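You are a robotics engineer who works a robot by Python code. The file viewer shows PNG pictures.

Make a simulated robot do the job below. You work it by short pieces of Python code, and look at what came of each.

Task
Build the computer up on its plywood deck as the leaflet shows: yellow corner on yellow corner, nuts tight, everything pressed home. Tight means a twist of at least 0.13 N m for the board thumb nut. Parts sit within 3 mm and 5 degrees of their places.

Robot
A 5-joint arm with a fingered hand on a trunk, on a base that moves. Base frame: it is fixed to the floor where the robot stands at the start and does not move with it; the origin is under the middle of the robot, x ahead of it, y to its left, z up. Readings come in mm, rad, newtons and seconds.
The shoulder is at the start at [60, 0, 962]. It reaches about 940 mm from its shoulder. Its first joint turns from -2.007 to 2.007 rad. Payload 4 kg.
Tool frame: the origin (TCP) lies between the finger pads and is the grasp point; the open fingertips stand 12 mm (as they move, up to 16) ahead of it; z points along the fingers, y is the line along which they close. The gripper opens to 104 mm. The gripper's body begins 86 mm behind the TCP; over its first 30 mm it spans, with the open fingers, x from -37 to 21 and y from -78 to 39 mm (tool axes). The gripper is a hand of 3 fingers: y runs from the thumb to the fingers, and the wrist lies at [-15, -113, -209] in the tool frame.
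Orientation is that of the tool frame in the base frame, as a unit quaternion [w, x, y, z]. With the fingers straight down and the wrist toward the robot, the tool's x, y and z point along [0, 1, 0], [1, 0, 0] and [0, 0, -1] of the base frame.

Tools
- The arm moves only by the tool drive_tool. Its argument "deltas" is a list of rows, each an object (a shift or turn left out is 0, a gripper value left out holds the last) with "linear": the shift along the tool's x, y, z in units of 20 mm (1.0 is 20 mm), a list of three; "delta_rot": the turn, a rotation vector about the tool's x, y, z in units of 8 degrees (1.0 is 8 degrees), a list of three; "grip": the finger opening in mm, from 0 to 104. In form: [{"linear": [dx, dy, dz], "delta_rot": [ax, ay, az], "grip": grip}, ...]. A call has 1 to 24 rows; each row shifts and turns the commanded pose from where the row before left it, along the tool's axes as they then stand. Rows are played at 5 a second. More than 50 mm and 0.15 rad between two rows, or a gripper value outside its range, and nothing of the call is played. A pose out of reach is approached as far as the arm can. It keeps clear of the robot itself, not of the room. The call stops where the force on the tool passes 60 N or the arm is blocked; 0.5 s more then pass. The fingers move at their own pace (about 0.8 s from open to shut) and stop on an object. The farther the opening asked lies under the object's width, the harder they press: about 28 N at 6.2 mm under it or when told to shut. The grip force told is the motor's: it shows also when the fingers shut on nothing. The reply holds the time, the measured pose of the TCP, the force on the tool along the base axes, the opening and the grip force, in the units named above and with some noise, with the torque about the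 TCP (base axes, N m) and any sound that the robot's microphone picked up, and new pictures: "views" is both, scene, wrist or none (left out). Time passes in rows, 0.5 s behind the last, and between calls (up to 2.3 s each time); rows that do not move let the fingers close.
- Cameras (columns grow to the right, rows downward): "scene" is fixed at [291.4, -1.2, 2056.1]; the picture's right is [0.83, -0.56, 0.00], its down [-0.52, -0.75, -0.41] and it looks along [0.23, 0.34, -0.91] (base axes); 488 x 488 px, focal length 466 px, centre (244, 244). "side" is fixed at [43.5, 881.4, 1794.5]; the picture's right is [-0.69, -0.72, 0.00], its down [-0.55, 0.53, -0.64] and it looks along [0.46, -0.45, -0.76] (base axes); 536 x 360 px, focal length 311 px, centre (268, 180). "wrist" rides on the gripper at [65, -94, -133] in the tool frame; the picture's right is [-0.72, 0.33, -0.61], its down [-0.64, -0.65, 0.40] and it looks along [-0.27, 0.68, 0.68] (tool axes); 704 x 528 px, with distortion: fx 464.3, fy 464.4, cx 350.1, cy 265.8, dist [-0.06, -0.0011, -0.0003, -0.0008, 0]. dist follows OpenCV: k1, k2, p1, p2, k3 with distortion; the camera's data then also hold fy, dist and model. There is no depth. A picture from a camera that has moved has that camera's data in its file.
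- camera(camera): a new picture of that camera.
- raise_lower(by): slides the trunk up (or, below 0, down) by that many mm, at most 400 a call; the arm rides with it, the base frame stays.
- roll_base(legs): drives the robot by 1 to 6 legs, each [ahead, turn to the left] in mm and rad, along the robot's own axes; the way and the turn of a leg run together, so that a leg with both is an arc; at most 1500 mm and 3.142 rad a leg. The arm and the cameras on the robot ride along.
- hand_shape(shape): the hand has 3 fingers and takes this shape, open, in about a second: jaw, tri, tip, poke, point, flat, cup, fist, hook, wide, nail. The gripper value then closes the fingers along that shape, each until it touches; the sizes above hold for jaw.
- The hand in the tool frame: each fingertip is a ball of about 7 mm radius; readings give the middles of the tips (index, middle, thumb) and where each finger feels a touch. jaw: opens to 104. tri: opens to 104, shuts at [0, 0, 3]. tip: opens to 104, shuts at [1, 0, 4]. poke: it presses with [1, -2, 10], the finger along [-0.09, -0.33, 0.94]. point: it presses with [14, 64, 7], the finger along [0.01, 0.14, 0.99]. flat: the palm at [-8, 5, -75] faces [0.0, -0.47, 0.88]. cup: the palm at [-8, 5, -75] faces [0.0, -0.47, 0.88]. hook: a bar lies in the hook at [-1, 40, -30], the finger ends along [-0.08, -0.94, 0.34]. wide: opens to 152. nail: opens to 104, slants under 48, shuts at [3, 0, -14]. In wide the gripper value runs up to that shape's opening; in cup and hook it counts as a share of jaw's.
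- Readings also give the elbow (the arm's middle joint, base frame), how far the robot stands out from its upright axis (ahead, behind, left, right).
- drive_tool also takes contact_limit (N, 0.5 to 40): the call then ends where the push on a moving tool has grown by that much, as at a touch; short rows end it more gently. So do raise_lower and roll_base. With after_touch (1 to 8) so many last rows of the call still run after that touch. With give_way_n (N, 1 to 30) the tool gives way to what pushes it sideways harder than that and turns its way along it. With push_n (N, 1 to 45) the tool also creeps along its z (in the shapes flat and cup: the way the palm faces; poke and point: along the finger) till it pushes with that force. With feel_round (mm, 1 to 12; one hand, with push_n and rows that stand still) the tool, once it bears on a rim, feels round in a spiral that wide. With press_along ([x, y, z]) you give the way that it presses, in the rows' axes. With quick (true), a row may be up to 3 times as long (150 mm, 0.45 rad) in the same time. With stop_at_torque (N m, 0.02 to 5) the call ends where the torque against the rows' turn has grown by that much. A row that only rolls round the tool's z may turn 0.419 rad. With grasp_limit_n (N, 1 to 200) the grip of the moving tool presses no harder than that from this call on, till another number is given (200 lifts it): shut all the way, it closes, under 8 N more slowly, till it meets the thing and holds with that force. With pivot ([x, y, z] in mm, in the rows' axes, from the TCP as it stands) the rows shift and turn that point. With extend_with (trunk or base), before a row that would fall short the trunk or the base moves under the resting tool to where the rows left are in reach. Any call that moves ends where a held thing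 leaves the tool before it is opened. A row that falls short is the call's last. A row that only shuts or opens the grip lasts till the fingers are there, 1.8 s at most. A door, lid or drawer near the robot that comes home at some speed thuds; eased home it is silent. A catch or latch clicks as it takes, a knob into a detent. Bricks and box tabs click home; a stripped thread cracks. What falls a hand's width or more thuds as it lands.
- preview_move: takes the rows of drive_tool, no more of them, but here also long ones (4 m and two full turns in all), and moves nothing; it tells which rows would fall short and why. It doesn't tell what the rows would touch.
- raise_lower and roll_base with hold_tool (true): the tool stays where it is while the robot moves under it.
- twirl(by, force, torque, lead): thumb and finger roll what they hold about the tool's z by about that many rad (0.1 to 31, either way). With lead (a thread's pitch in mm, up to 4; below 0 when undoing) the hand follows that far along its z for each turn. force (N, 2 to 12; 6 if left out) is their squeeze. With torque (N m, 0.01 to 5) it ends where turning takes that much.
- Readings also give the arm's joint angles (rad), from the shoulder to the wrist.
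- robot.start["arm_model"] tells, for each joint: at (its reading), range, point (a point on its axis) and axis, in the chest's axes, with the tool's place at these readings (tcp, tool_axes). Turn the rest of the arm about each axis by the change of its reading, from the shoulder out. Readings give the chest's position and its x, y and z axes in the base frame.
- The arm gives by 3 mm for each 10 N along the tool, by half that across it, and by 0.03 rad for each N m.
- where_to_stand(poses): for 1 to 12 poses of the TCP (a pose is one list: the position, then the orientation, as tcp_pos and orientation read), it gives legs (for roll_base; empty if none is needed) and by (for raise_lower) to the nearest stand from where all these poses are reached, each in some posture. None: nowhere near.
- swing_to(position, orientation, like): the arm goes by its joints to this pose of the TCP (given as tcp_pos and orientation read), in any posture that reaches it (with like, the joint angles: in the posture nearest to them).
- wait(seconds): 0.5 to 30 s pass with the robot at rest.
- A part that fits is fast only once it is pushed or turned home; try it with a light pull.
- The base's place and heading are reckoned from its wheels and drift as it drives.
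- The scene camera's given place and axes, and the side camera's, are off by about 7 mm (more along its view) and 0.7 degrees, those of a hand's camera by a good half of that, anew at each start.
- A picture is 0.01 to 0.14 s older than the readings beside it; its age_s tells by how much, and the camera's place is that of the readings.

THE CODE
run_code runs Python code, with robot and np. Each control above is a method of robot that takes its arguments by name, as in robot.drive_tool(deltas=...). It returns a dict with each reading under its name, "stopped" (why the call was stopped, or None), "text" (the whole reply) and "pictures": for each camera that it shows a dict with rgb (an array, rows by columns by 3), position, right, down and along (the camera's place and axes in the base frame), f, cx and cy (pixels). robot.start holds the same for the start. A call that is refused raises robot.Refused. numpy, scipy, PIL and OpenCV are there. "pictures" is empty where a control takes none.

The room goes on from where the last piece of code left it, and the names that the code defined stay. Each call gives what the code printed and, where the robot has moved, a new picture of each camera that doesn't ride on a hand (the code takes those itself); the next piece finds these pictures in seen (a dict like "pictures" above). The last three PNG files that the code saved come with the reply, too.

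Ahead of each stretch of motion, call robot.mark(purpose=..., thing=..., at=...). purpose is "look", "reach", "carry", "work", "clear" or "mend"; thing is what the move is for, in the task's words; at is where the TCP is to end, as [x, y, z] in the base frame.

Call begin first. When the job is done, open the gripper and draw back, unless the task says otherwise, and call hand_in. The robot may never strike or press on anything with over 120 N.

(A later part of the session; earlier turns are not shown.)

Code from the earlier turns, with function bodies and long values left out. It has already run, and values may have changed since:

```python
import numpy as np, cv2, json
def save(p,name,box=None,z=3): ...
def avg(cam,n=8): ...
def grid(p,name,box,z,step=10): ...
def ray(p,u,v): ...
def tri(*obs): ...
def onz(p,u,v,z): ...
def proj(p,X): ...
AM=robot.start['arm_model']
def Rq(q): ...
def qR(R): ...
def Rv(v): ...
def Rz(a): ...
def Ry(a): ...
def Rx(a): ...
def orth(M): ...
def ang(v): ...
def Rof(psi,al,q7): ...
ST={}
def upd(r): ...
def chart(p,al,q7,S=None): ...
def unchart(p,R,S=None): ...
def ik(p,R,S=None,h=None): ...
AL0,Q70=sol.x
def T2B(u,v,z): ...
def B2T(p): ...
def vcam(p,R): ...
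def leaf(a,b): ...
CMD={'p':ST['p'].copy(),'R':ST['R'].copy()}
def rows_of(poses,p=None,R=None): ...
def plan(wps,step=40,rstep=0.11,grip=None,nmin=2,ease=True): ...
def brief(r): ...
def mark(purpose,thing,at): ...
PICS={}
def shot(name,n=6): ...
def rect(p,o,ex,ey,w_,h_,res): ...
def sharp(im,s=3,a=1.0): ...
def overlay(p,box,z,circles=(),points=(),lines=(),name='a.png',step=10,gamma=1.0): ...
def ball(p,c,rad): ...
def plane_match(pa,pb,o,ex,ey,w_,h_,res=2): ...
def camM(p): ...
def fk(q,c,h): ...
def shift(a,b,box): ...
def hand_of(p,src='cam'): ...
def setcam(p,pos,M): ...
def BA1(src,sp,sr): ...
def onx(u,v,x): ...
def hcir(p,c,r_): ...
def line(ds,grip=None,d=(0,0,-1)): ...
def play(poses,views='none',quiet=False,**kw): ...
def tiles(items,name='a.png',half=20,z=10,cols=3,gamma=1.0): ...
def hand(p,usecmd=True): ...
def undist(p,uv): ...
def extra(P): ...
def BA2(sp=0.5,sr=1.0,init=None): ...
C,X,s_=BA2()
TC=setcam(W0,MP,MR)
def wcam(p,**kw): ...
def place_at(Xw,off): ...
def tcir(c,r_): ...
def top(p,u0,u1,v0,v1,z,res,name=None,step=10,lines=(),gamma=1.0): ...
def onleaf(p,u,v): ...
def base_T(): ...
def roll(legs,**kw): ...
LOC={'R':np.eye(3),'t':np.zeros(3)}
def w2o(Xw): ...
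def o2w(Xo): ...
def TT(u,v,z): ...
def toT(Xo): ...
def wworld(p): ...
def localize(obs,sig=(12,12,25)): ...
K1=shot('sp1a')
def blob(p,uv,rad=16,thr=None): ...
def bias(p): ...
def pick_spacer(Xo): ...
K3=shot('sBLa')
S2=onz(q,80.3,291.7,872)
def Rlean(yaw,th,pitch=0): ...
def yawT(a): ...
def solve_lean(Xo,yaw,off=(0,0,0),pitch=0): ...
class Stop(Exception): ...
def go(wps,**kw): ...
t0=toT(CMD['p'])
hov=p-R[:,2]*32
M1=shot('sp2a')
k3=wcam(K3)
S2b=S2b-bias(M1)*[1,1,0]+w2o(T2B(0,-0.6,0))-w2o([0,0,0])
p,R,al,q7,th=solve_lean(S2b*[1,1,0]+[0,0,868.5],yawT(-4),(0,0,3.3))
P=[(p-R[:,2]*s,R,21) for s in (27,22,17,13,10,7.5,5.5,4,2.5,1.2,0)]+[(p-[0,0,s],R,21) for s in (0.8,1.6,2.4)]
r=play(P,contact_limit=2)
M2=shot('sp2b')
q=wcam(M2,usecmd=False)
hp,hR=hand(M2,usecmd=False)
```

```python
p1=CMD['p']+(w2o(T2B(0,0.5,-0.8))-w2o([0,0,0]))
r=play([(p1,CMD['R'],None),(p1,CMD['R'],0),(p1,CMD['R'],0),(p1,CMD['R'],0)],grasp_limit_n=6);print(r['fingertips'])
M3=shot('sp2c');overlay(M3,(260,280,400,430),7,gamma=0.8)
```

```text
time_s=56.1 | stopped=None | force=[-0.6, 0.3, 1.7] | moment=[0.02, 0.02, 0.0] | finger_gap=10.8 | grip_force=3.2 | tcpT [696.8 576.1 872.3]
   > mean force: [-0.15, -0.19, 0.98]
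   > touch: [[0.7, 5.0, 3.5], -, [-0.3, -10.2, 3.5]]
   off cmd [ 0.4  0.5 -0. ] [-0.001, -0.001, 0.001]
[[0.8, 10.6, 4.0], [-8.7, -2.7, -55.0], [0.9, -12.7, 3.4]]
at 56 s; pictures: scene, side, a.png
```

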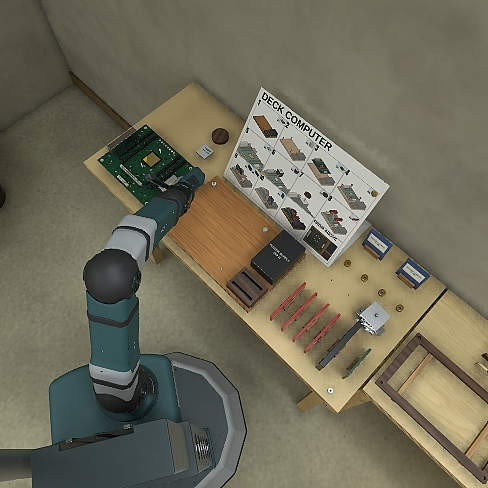

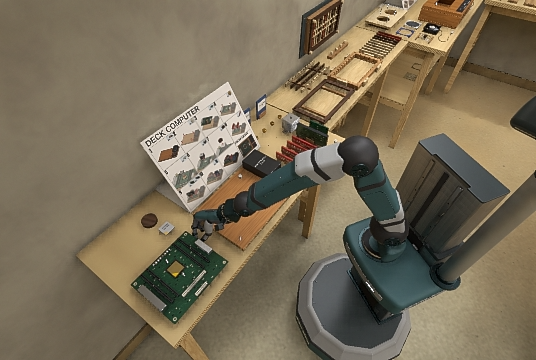

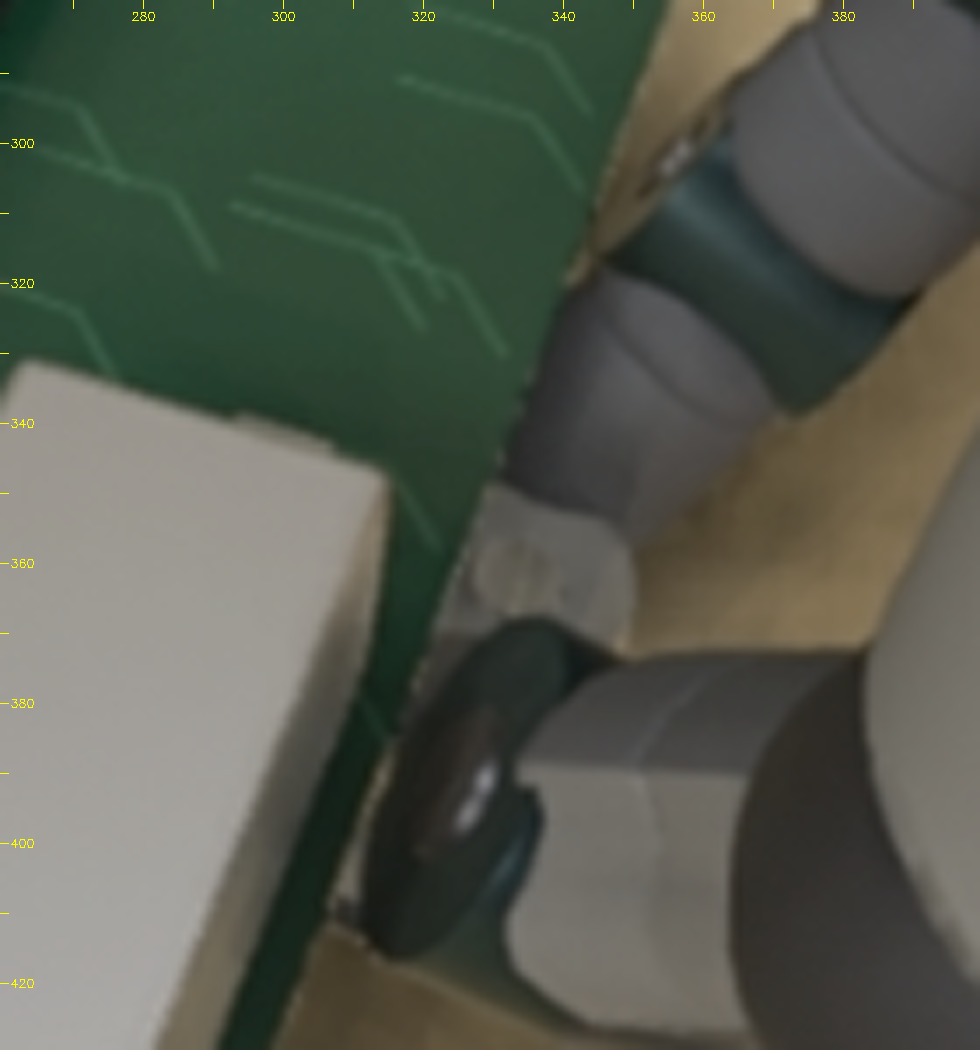

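```python
q=wcam(M3,usecmd=False);hp,hR=hand(M3,usecmd=False);top_t=(onz(q,334.3,362,871.7)-hp)@hR;up_t=hR[2];bot_t=top_t-12*up_t;print(top_t,bot_t)
def place_chart(Xo,off,al,q7):
    p=np.array(Xo,float)
    for i in range(4): p=Xo-chart(p,al,q7)[0]@np.array(off,float)
    return p
sFL=X['sFL']*[1,1,0]
tgt=place_chart(w2o(sFL)+[0,0,922],bot_t,al,q7)
mark('carry','spacer',tgt-[0,0,40])
t0=toT(CMD['p'])
P=[(TT(*(t0+d)),CMD['R'],None) for d in np.array([[0,-1.5,1],[0,-5,2.5],[0,-10,5]])]
Pp=CMD['p'].copy();CMD['p']=P[-1][0];P+=plan([(TT(688,545,905),al,q7),(TT(630,512,936),al,q7),(tgt,al,q7)],step=28);CMD['p']=Pp
r=play(P,grasp_limit_n=7)
M4=shot('sFLa');q=wworld(M4)
def tcir2(c,r_,n):
    e1=np.cross(n,[0,1,0.]);e1/=np.linalg.norm(e1);e2=np.cross(n,e1);t=np.linspace(0,2*np.pi,40);return proj(TC,c+r_*(np.outer(np.cos(t),e1)+np.outer(np.sin(t),e2)))
overlay(M4,(280,320,380,440),9,lines=[tcir2(top_t,6.5,up_t),tcir2(top_t,2.25,up_t),tcir2(bot_t,6.5,up_t),hcir(q,sFL+[0,0,902.9],2),hcir(q,sFL+[0,0,881.5],2)],gamma=0.8,step=5)
overlay(M4,(0,0,704,528),2,step=20,name='b.png')
```

```text
[ 1.9 -1.7  0.6] [-4.5 -1.7 10.7]
time_s=58.8 | stopped=None | force=[0.0, 0.3, -0.1] | moment=[-0.01, -0.02, 0.01] | finger_gap=11.2 | grip_force=3.1 | tcpT [574.9 496.5 932.5]
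   > touch: [[1.2, 5.6, 4.3], -, [0.9, -7.1, 3.6]]
   off cmd [ 0.6 -1.1 -1. ] [-0.001, -0.001, -0.001]
at 59 s; pictures: scene, side, a.png, b.png
```

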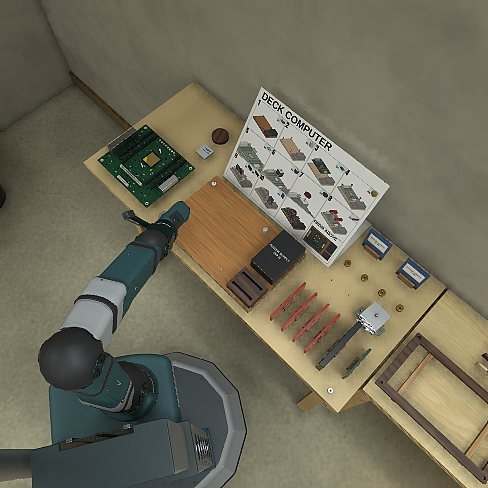

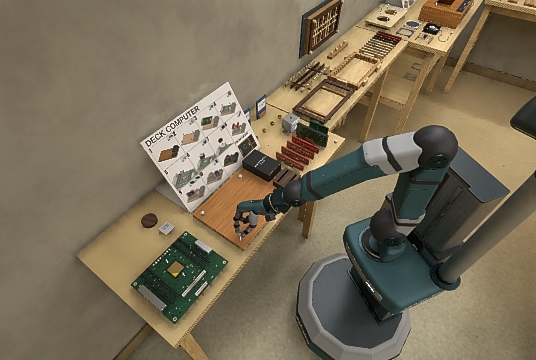

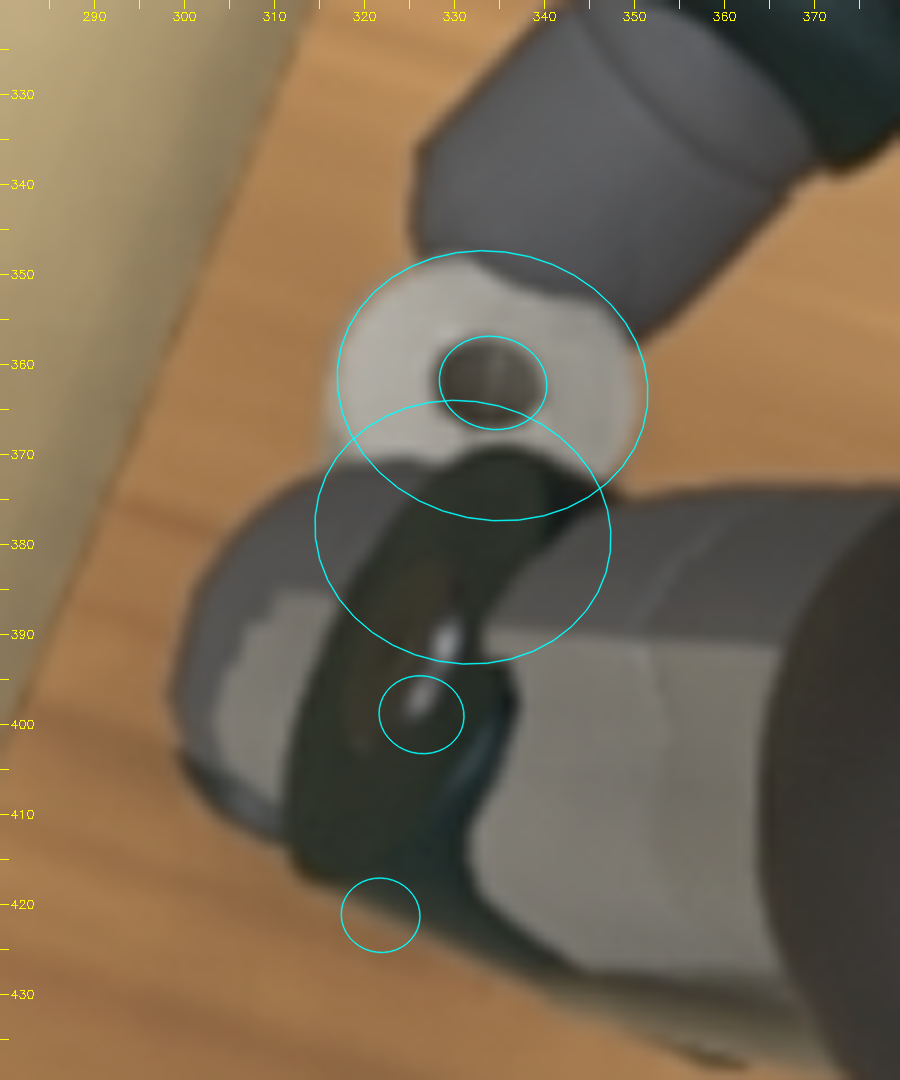

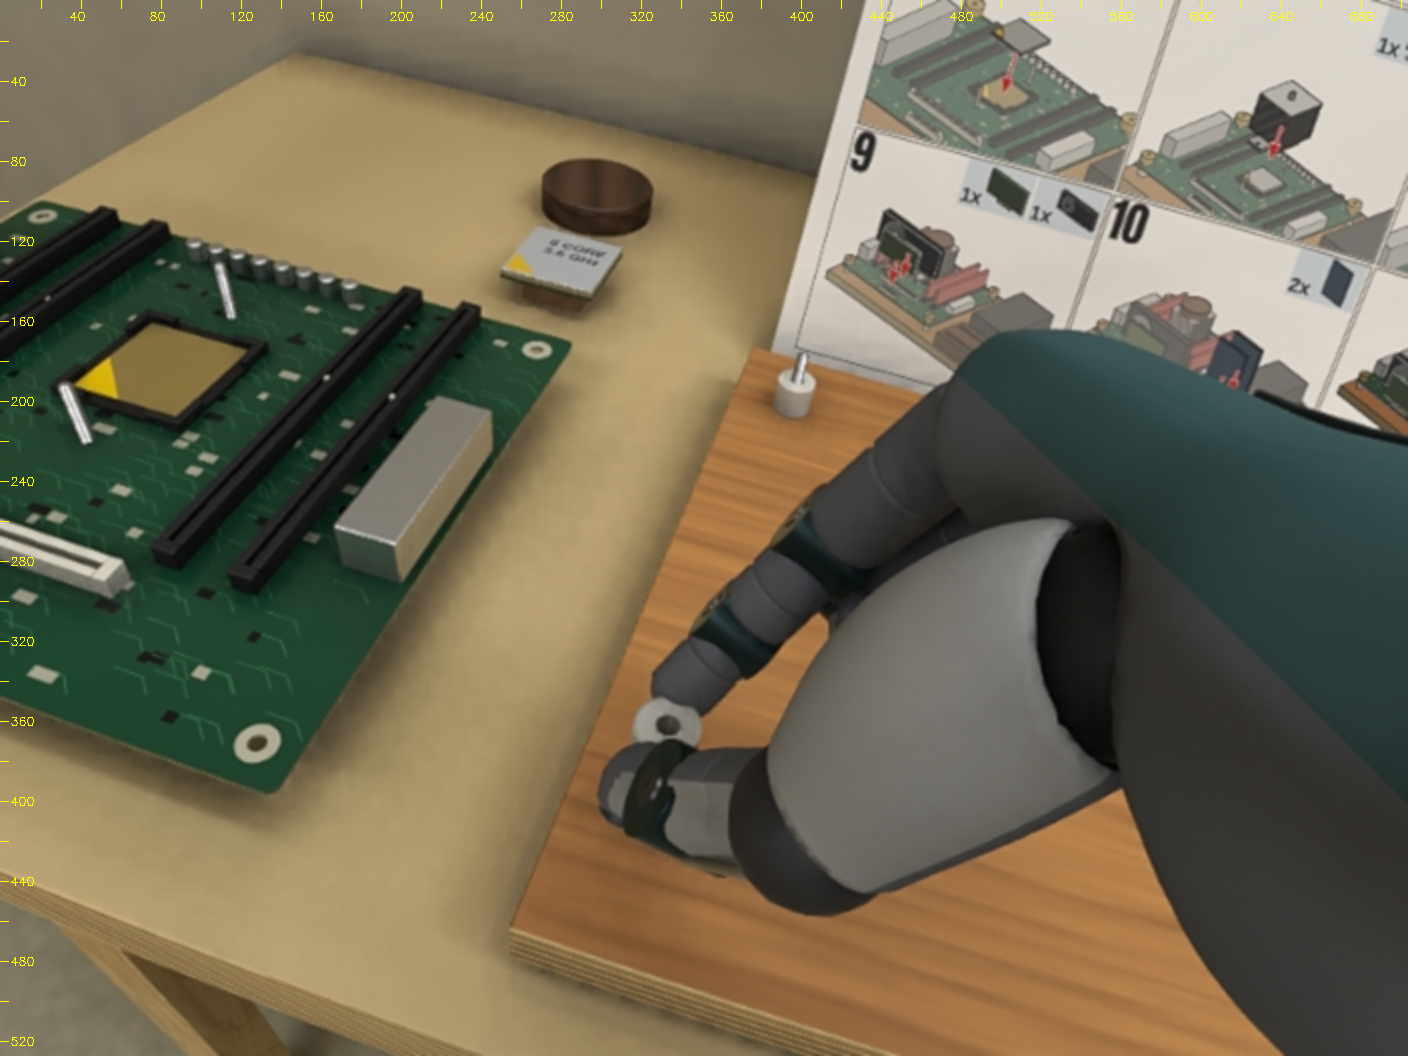

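```python
tiles([(M4,(255,463)),(M4,(375,173.5)),(M4,(399,187),(),[(401.5,178.5),(398.5,189)]),(K3,(295.5,328.3)),(M4,(128.3,371)),(M4,(267.5,174))],half=20,z=10)
q=wworld(M4);k3=wworld(K3)
print('K3 corner',B2T(onz(k3,295.5,328,881.5)),'edge',B2T(onz(k3,0,500.5,881.5)),'stud',B2T(onz(k3,274.3,392.3,881.5)))
print('M4',B2T(onz(q,255,463,881.5)),B2T(onz(q,375,173.5,881.5)),B2T(onz(q,401.5,178.5,902.9)),'front edge',B2T(onz(q,480,527,881.5)),bias(M4))
```

```text
K3 corner [771.7 515.4 881.5] edge [636.5 516.8 881.5] stud [742.2 494.9 881.5]
M4 [544.  518.1 881.5] [772.1 517.4 881.5] [743.1 496.  902.9] front edge [547.1 420.8 881.5] [-0.6 -0.4 -1.8]
at 59 s; pictures: a.png
```

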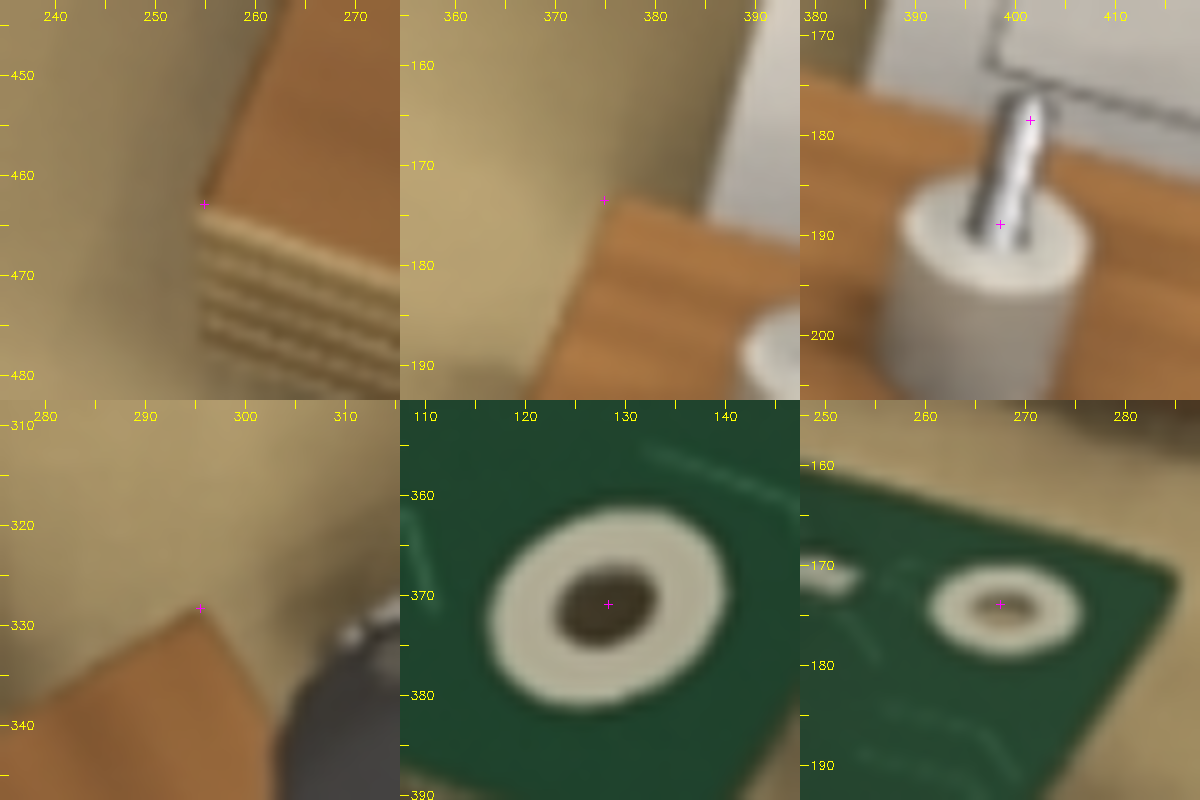

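```python
hp,hR=hand(M4);now=toT(hp+hR@bot_t);print(now)
dd=TT(573.7,497.3,910)-TT(*now);print(dd)
p1=CMD['p']+dd;r=go([(p1,al,q7)],step=12,quiet=True)
r=play(line([2,1.5,1.5,1.5,1.5,2,3,4,4,3,1.5,1,1,1,1,1,1]),contact_limit=2.5)
M5=shot('sFLb');overlay(M5,(280,320,380,440),7,lines=[tcir2(top_t,6.5,up_t),tcir2(top_t,2.25,up_t)],gamma=0.8,step=5);hp,hR=hand(M5);print(toT(hp+hR@bot_t))
```

```text
[570.7 496.7 920.8]
[  2.8   1.1 -10.8]
time_s=63.4 | stopped=stopped in row 17: the force on the tool changed by as much as was asked; the commanded pose now lies on the row's line, as far along as the tool got | force=[-0.1, -0.6, -0.8] | moment=[0.01, -0.03, -0.01] | finger_gap=11.1 | grip_force=4.3 | tcpT [576.5 497.6 894.2]
   > touch: [[0.6, 4.8, 4.1], -, [1.0, -7.2, 3.5]]
   > stopped in row 17: the force on the tool changed by as much as was asked; the commanded pose now lies on the row's line, as far along as the tool got
   off cmd [-0.9 -0.8  0. ] [-0.001, -0.004, -0.001]
[572.9 497.7 882. ]
at 63 s; pictures: scene, side, a.png
```

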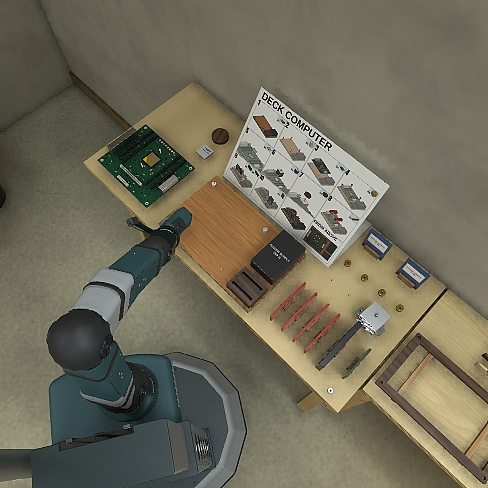

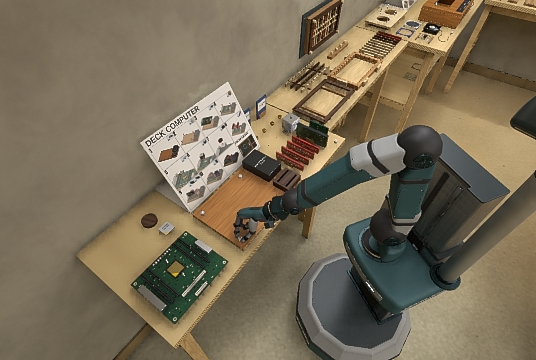

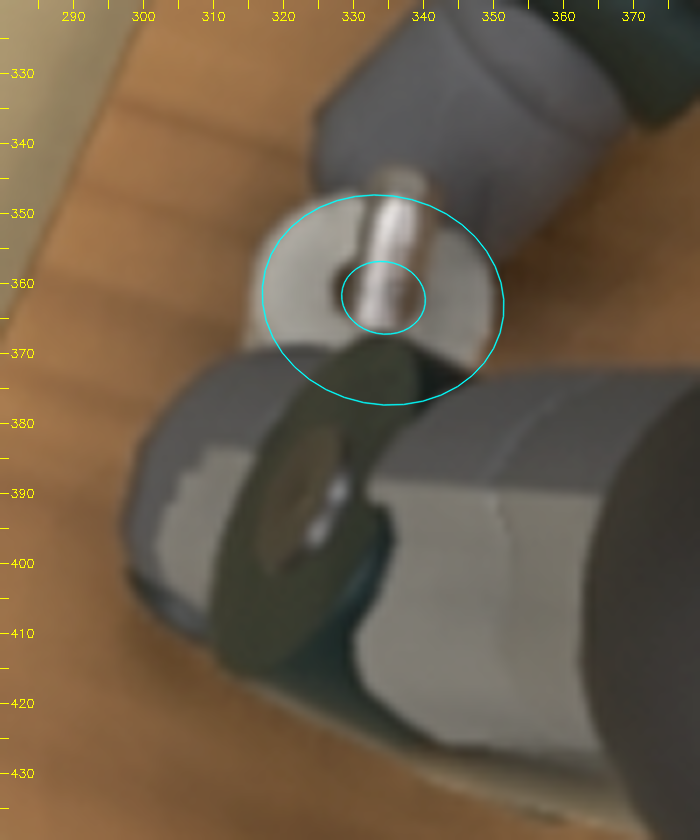

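```python
LIM=np.array(AM['range'])[[0,1,3,5,6]]
def check(P):
    bad=[]
    for i,t in enumerate(P):
        j=ik(t[0],t[1])
        if j is None or (j[:5]<LIM[:,0]+0.01).any() or (j[:5]>LIM[:,1]-0.01).any() or abs(j[5])>0.012: bad.append((i,None if j is None else np.round(j,2).tolist()))
    return bad
def go(wps,**kw):
    k2={k:kw.pop(k) for k in list(kw) if k in('quiet','grasp_limit_n','views')}
    P=plan(wps,**kw);b=check(P)
    if b: raise Stop('reach %s'%b)
    r=play(P,**k2)
    if r['stopped']: raise Stop(r['stopped'])
    return r
def release(g,n=2):
    r=play([(CMD['p'].copy(),CMD['R'],g)]*n,quiet=True);return r
t0=toT(CMD['p'])
W=[(TT(t0[0],t0[1]-3,925),al,q7),(TT(620,380,968),(al+AL0)/2,q7*0.6),(TT(630,130,975),AL0,0.1),(TT(570,-70,972),AL0,0),(TT(541,-124,930),AL0,0)]
print(check(plan(W)))
mark('clear','spacer',CMD['p']+[0,0,30]);release(24)
mark('reach','spacer',TT(542,-124,872))
r=go(W,step=45,grip=22)
N1=shot('sp4b');q=wworld(N1);overlay(N1,(0,0,704,528),2,step=20,lines=[hcir(q,T2B(541.9,-124.1,872),6.5)])
```

```text
[]
time_s=69.0 | stopped=None | force=[0.5, 0.4, -0.4] | moment=[0.0, 0.03, -0.01] | finger_gap=20.9 | grip_force=0.1 | tcpT [ 542.5 -121.   929.4]
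   off cmd [ 0.8  0.4 -0.6] [0.002, 0.001, -0.003]
at 69 s; pictures: scene, side, a.png
```

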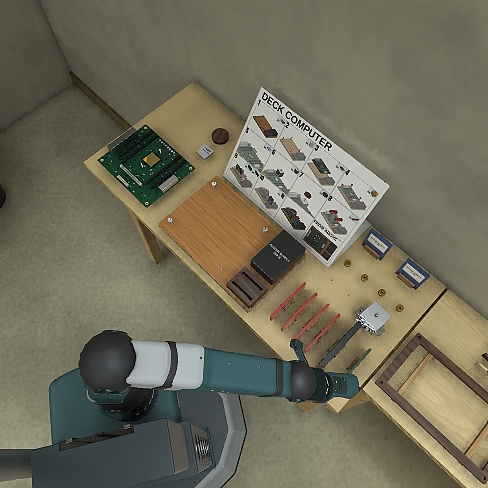

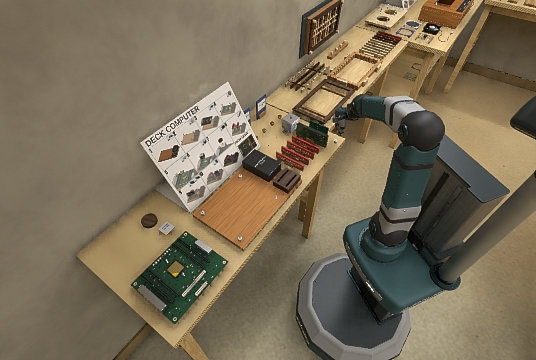

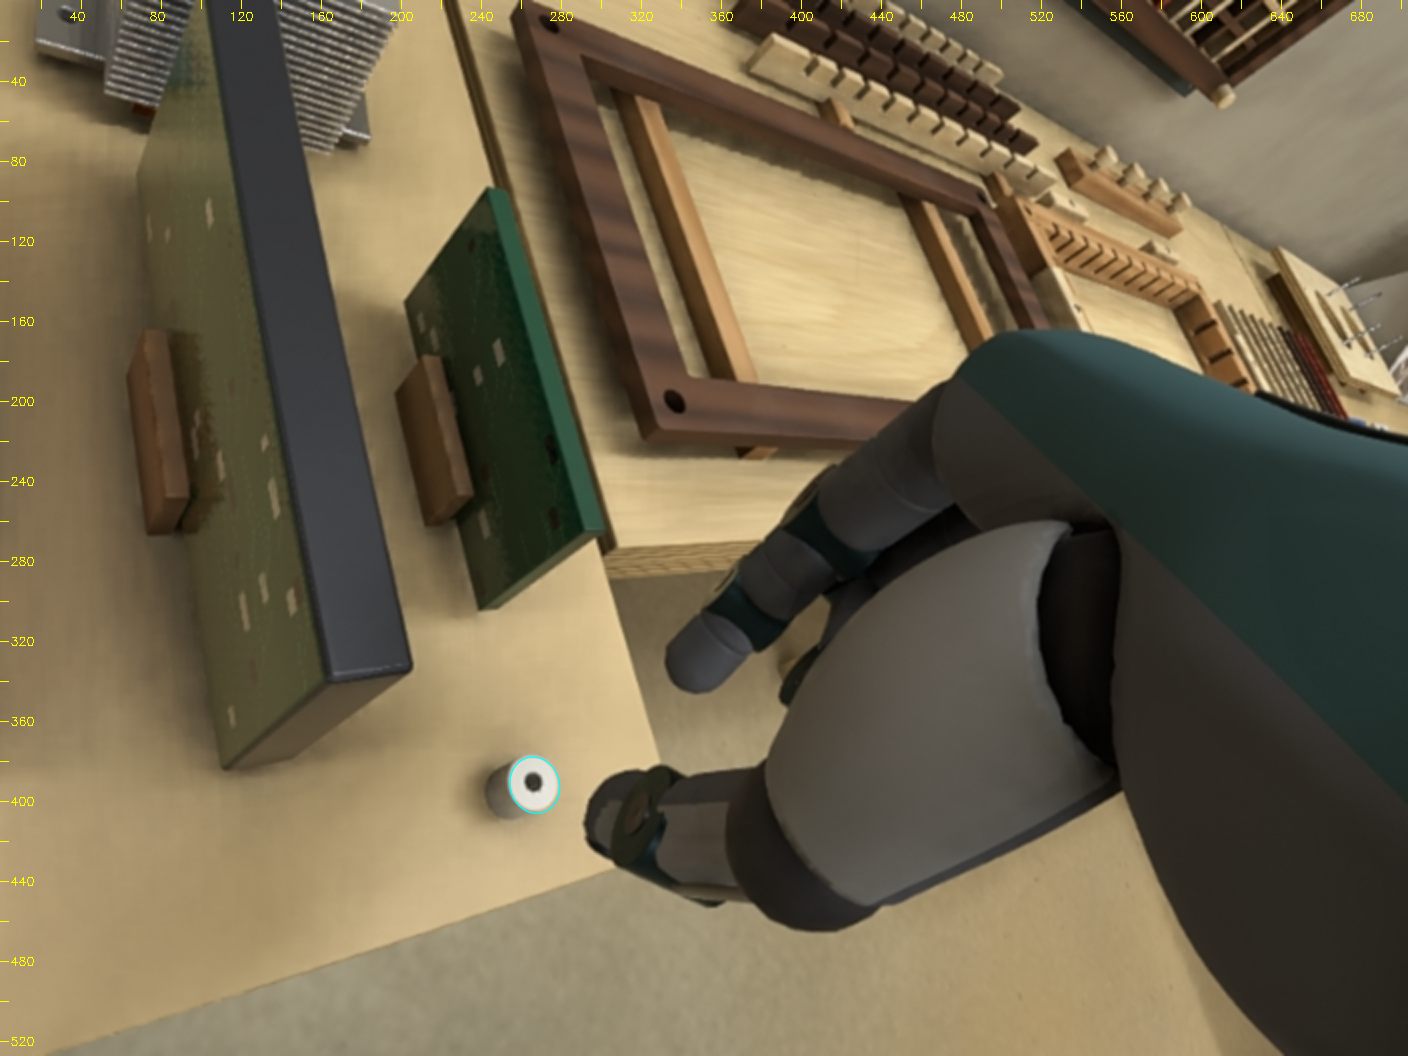

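```python
uv,ax_=blob(N1,(266,391));S4=onz(wcam(N1),*uv,872);print(uv,toT(S4),bias(N1))
t=place_at(S4-0.6*bias(N1)*[1,1,0],[0.4,-1,0])*[1,1,0]
go([(t+[0,0,900],AL0,0),(t+[0,0,877],AL0,0)],step=20,grip=22,quiet=True)
r=play(line([2,1,1,1,1,1,1,1]),contact_limit=2.5)
N2=shot('sp4c');uv,_=blob(N2,(338,362),20);o4=onz(TC,*uv,0);print(uv,o4,hand(N2)[0])
assert abs(o4[0]-0.4)<1.5 and ST['p'][2]<874
P=line([0.4],d=(0,0,1));P+=[(P[0][0],P[0][1],0)]*3
r=play(P,grasp_limit_n=7)
N3=shot('sp4d')
sFR=X['sBRtop']*[1,1,0]+(T2B(-170,1,0))
off=np.array([0.4,-1,12]);tgt=place_at(w2o(sFR)+[0,0,922],off)
mark('carry','spacer',tgt-[0,0,40])
t0=toT(CMD['p'])
r=go([(TT(t0[0],t0[1],925),AL0,0),(TT(565,-70,965),AL0,0),(TT(590,120,960),AL0,0),(tgt+[0,0,6],AL0,0)],step=40)
N4=shot('sFRa');q=wworld(N4)
overlay(N4,(250,320,370,410),10,lines=[tcir([0.4,-1,0],6.5),tcir([0.4,-1,0],2.25),tcir([0.4,-1,12],6.5),hcir(q,sFR+[0,0,902.9],2),hcir(q,sFR+[0,0,881.5],2)],gamma=0.8,step=5)
overlay(N4,(0,0,704,528),2,step=20,name='b.png')
```

```text
(266.32958221435547, 391.1153284708659) [ 542.4 -123.8  872. ] [ 0.4  0.3 -1.4]
time_s=71.7 | stopped=stopped in row 5: the force on the tool changed by as much as was asked; the commanded pose now lies on the row's line, as far along as the tool got | force=[0.4, -0.7, 1.4] | moment=[-0.01, 0.01, 0.0] | finger_gap=20.8 | grip_force=0.0 | tcpT [ 544.9 -122.7  872.6]
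   > touch: [[2.0, 20.0, 11.0], -, -]
   > stopped in row 5: the force on the tool changed by as much as was asked; the commanded pose now lies on the row's line, as far along as the tool got
   off cmd [ 1.9 -0.2  0. ] [0.002, 0.001, -0.001]
(338.8937708536784, 364.30835978190106) [ 0.  -1.6  0. ] [557.3 -20.2 872.2]
time_s=72.9 | stopped=None | force=[0.1, 0.2, 0.1] | moment=[-0.01, 0.03, -0.02] | finger_gap=11.4 | grip_force=7.1 | tcpT [ 544.6 -122.5  872.8]
   > mean force: [0.29, -0.09, 0.7]
   > touch: [[1.0, 6.5, 3.0], -, [2.0, -5.7, 3.5]]
   off cmd [ 1.5 -0.  -0.2] [0.002, 0.001, -0.001]
time_s=76.3 | stopped=None | force=[0.4, -0.1, -0.8] | moment=[0.01, 0.04, -0.02] | finger_gap=10.4 | grip_force=7.2 | tcpT [571.8 290.7 939.1]
   > touch: [[1.0, 6.2, 3.1], -, [2.5, -5.0, 2.9]]
   off cmd [-0.7 -1.  -0.9] [-0.001, -0.004, -0.004]
at 76 s; pictures: scene, side, a.png, b.png
```

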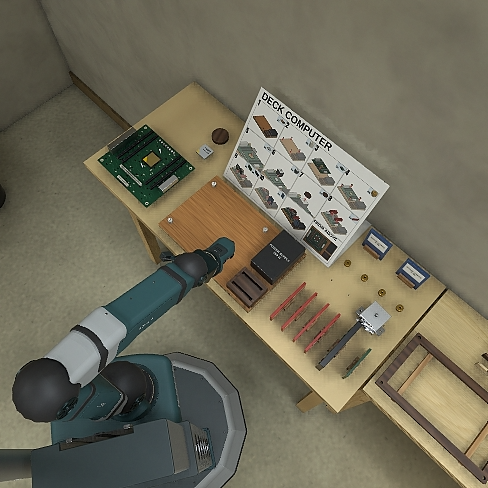

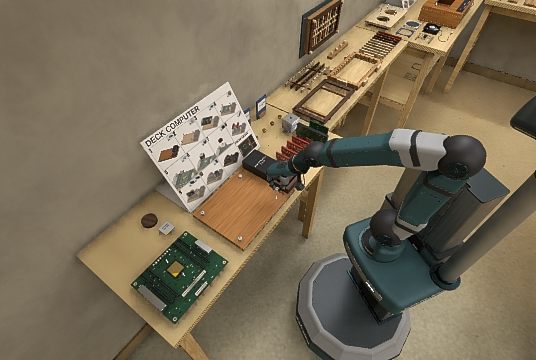

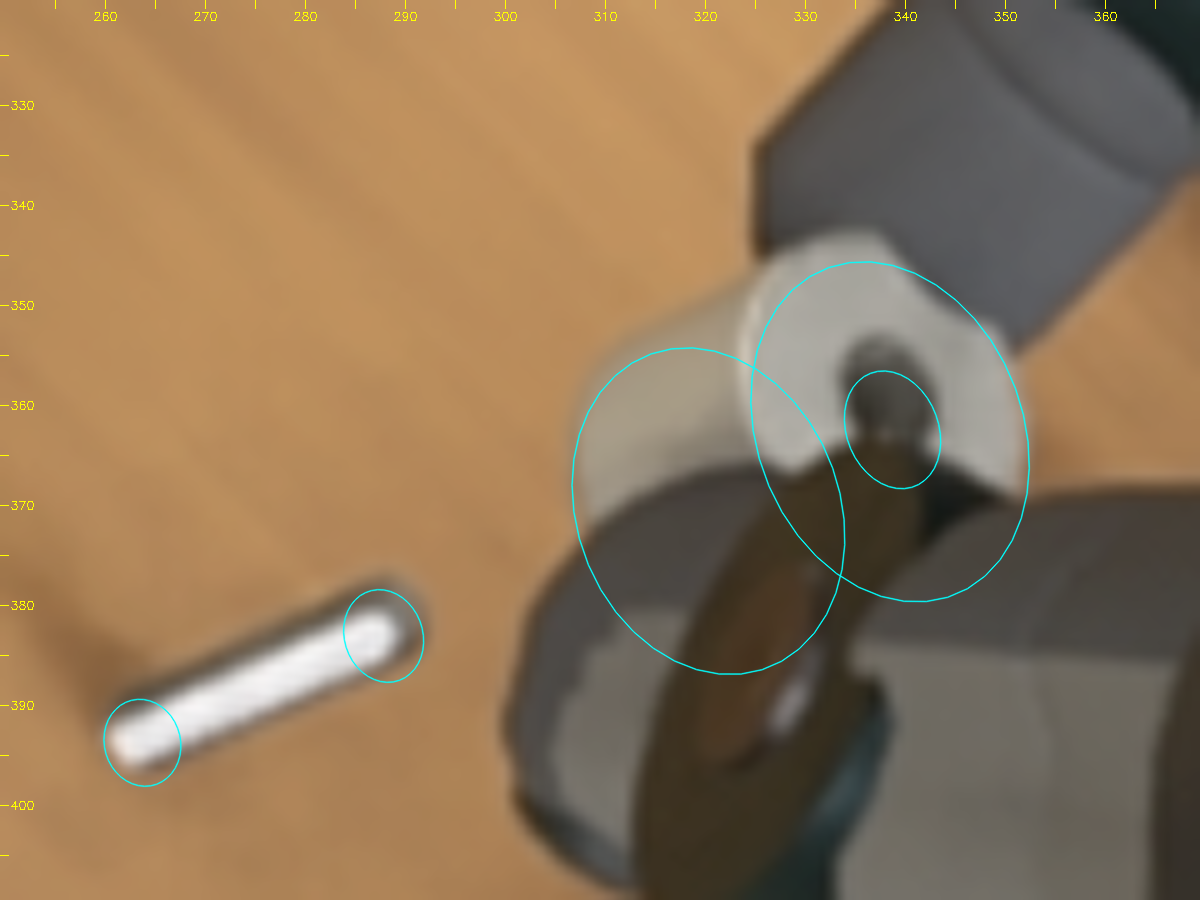

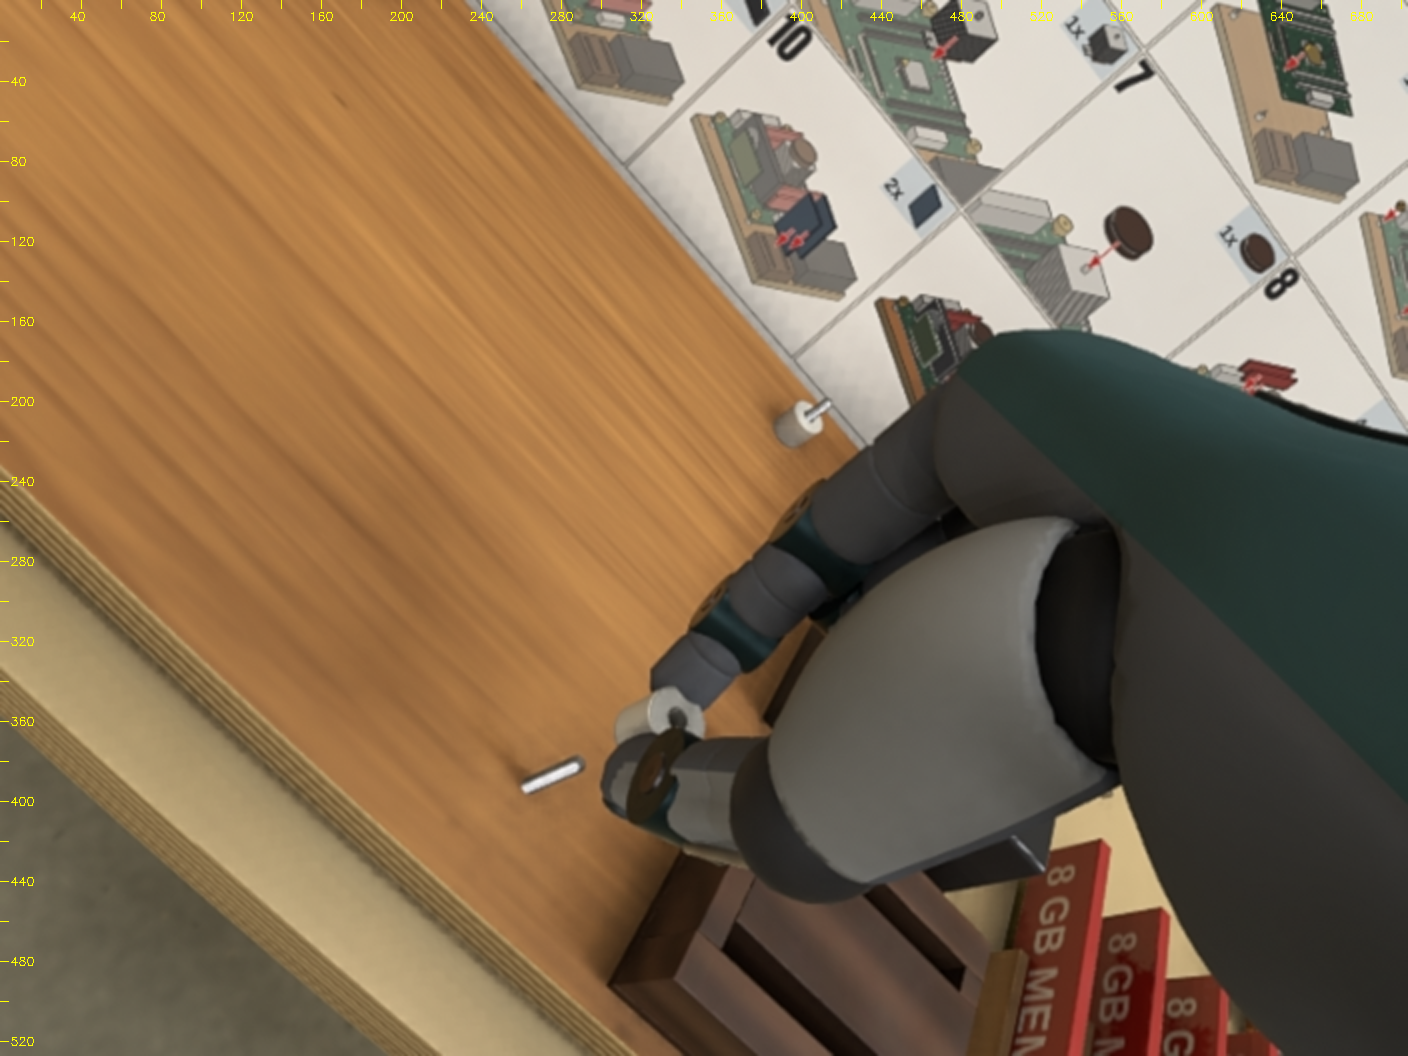

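```python
q=wcam(N4);a=onz(q,288,382,902.9);b=onz(q,264,392.8,881.5);print(toT(a),toT(b))
off=onz(TC,320.3,368.3,12);print(off,onz(TC,338,359.2,0))
hp,hR=hand(N4);dd=(a+b)/2-(hp+hR@off);print(dd)
go([(CMD['p']+dd*[1,1,0]-[0,0,hp[2]-921.5],AL0,0)],step=12,quiet=True)
N5=shot('sFRb')
overlay(N5,(270,330,370,410),8,lines=[tcir(off,6.5),tcir(off*[1,1,0]+[0,0,hand(N5)[0][2]-881.5],2),tcir(off*[1,1,0]+[0,0,30],2)],gamma=0.8,step=5)
r=play(line([2,1.5,1.5,1.5,1.5,2,3,4,4,3,1.5,1,1,1,1,1,1,1]),contact_limit=3)
N6=shot('sFRc');overlay(N6,(280,320,380,420),6,name='b.png',gamma=0.8);print(hand(N6)[0])
```

```text
[570.6 289.3 902.9] [570.6 289.3 881.5]
[ 0.9 -0.3 12. ] [ 1.2 -0.1  0. ]
[  0.4   0.2 -35.3]
time_s=81.1 | stopped=stopped in row 17: the force on the tool changed by as much as was asked; the commanded pose now lies on the row's line, as far along as the tool got | force=[0.6, -0.7, 0.3] | moment=[-0.01, -0.02, 0.04] | finger_gap=10.0 | grip_force=7.2 | tcpT [573.2 291.7 895. ]
   > touch: [[0.7, 6.7, 2.1], -, [2.4, -7.4, 4.5]]
   > stopped in row 17: the force on the tool changed by as much as was asked; the commanded pose now lies on the row's line, as far along as the tool got
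   off cmd [0.1 0.1 0. ] [0.002, -0.004, -0.004]
[509.2 391.6 894.1]
at 81 s; pictures: scene, side, a.png, b.png
```

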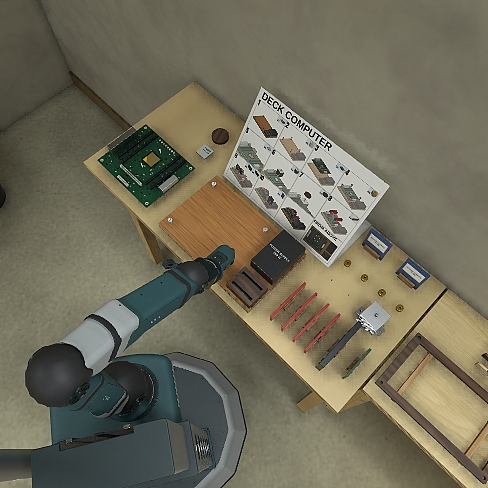

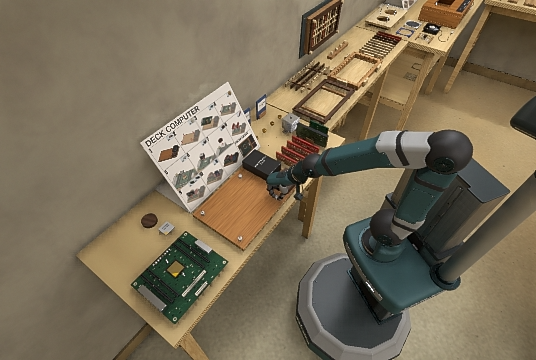

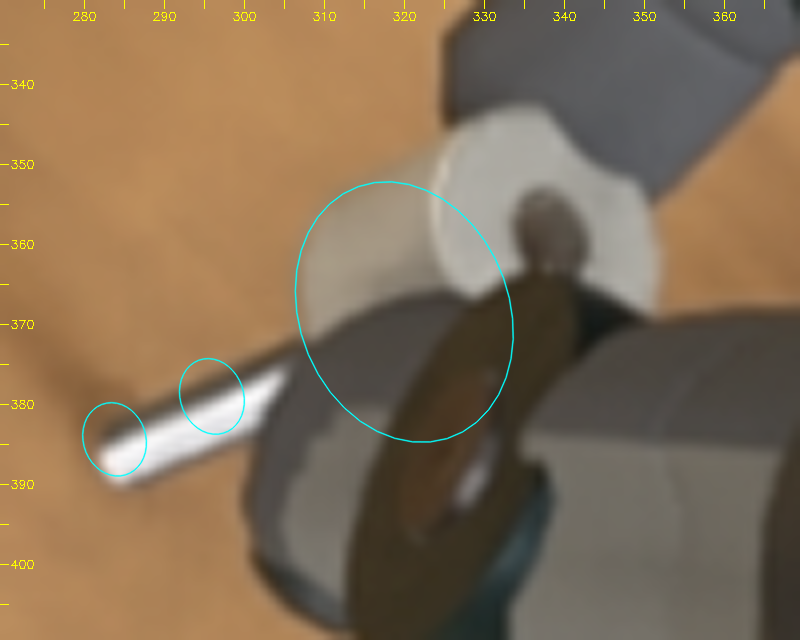

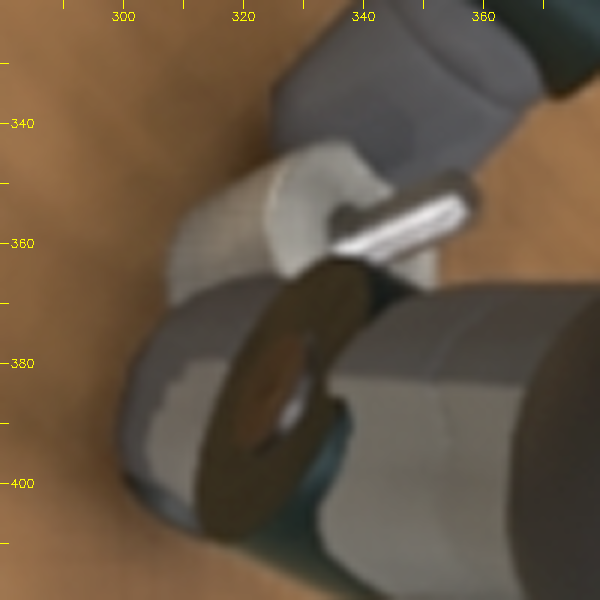

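```python
for p in PICS.values():
    if 'LOC' not in p: p['LOC']=(LOC['R'].copy(),LOC['t'].copy())
overlay(M4,(0,90,300,330),4,name='a.png',gamma=0.7)
overlay(M1,(0,170,300,410),4,name='b.png',gamma=0.7)
overlay(K1,(0,180,230,528),3.5,name='c.png',gamma=0.6)
```

```text
at 81 s; pictures: a.png, b.png, c.png
```

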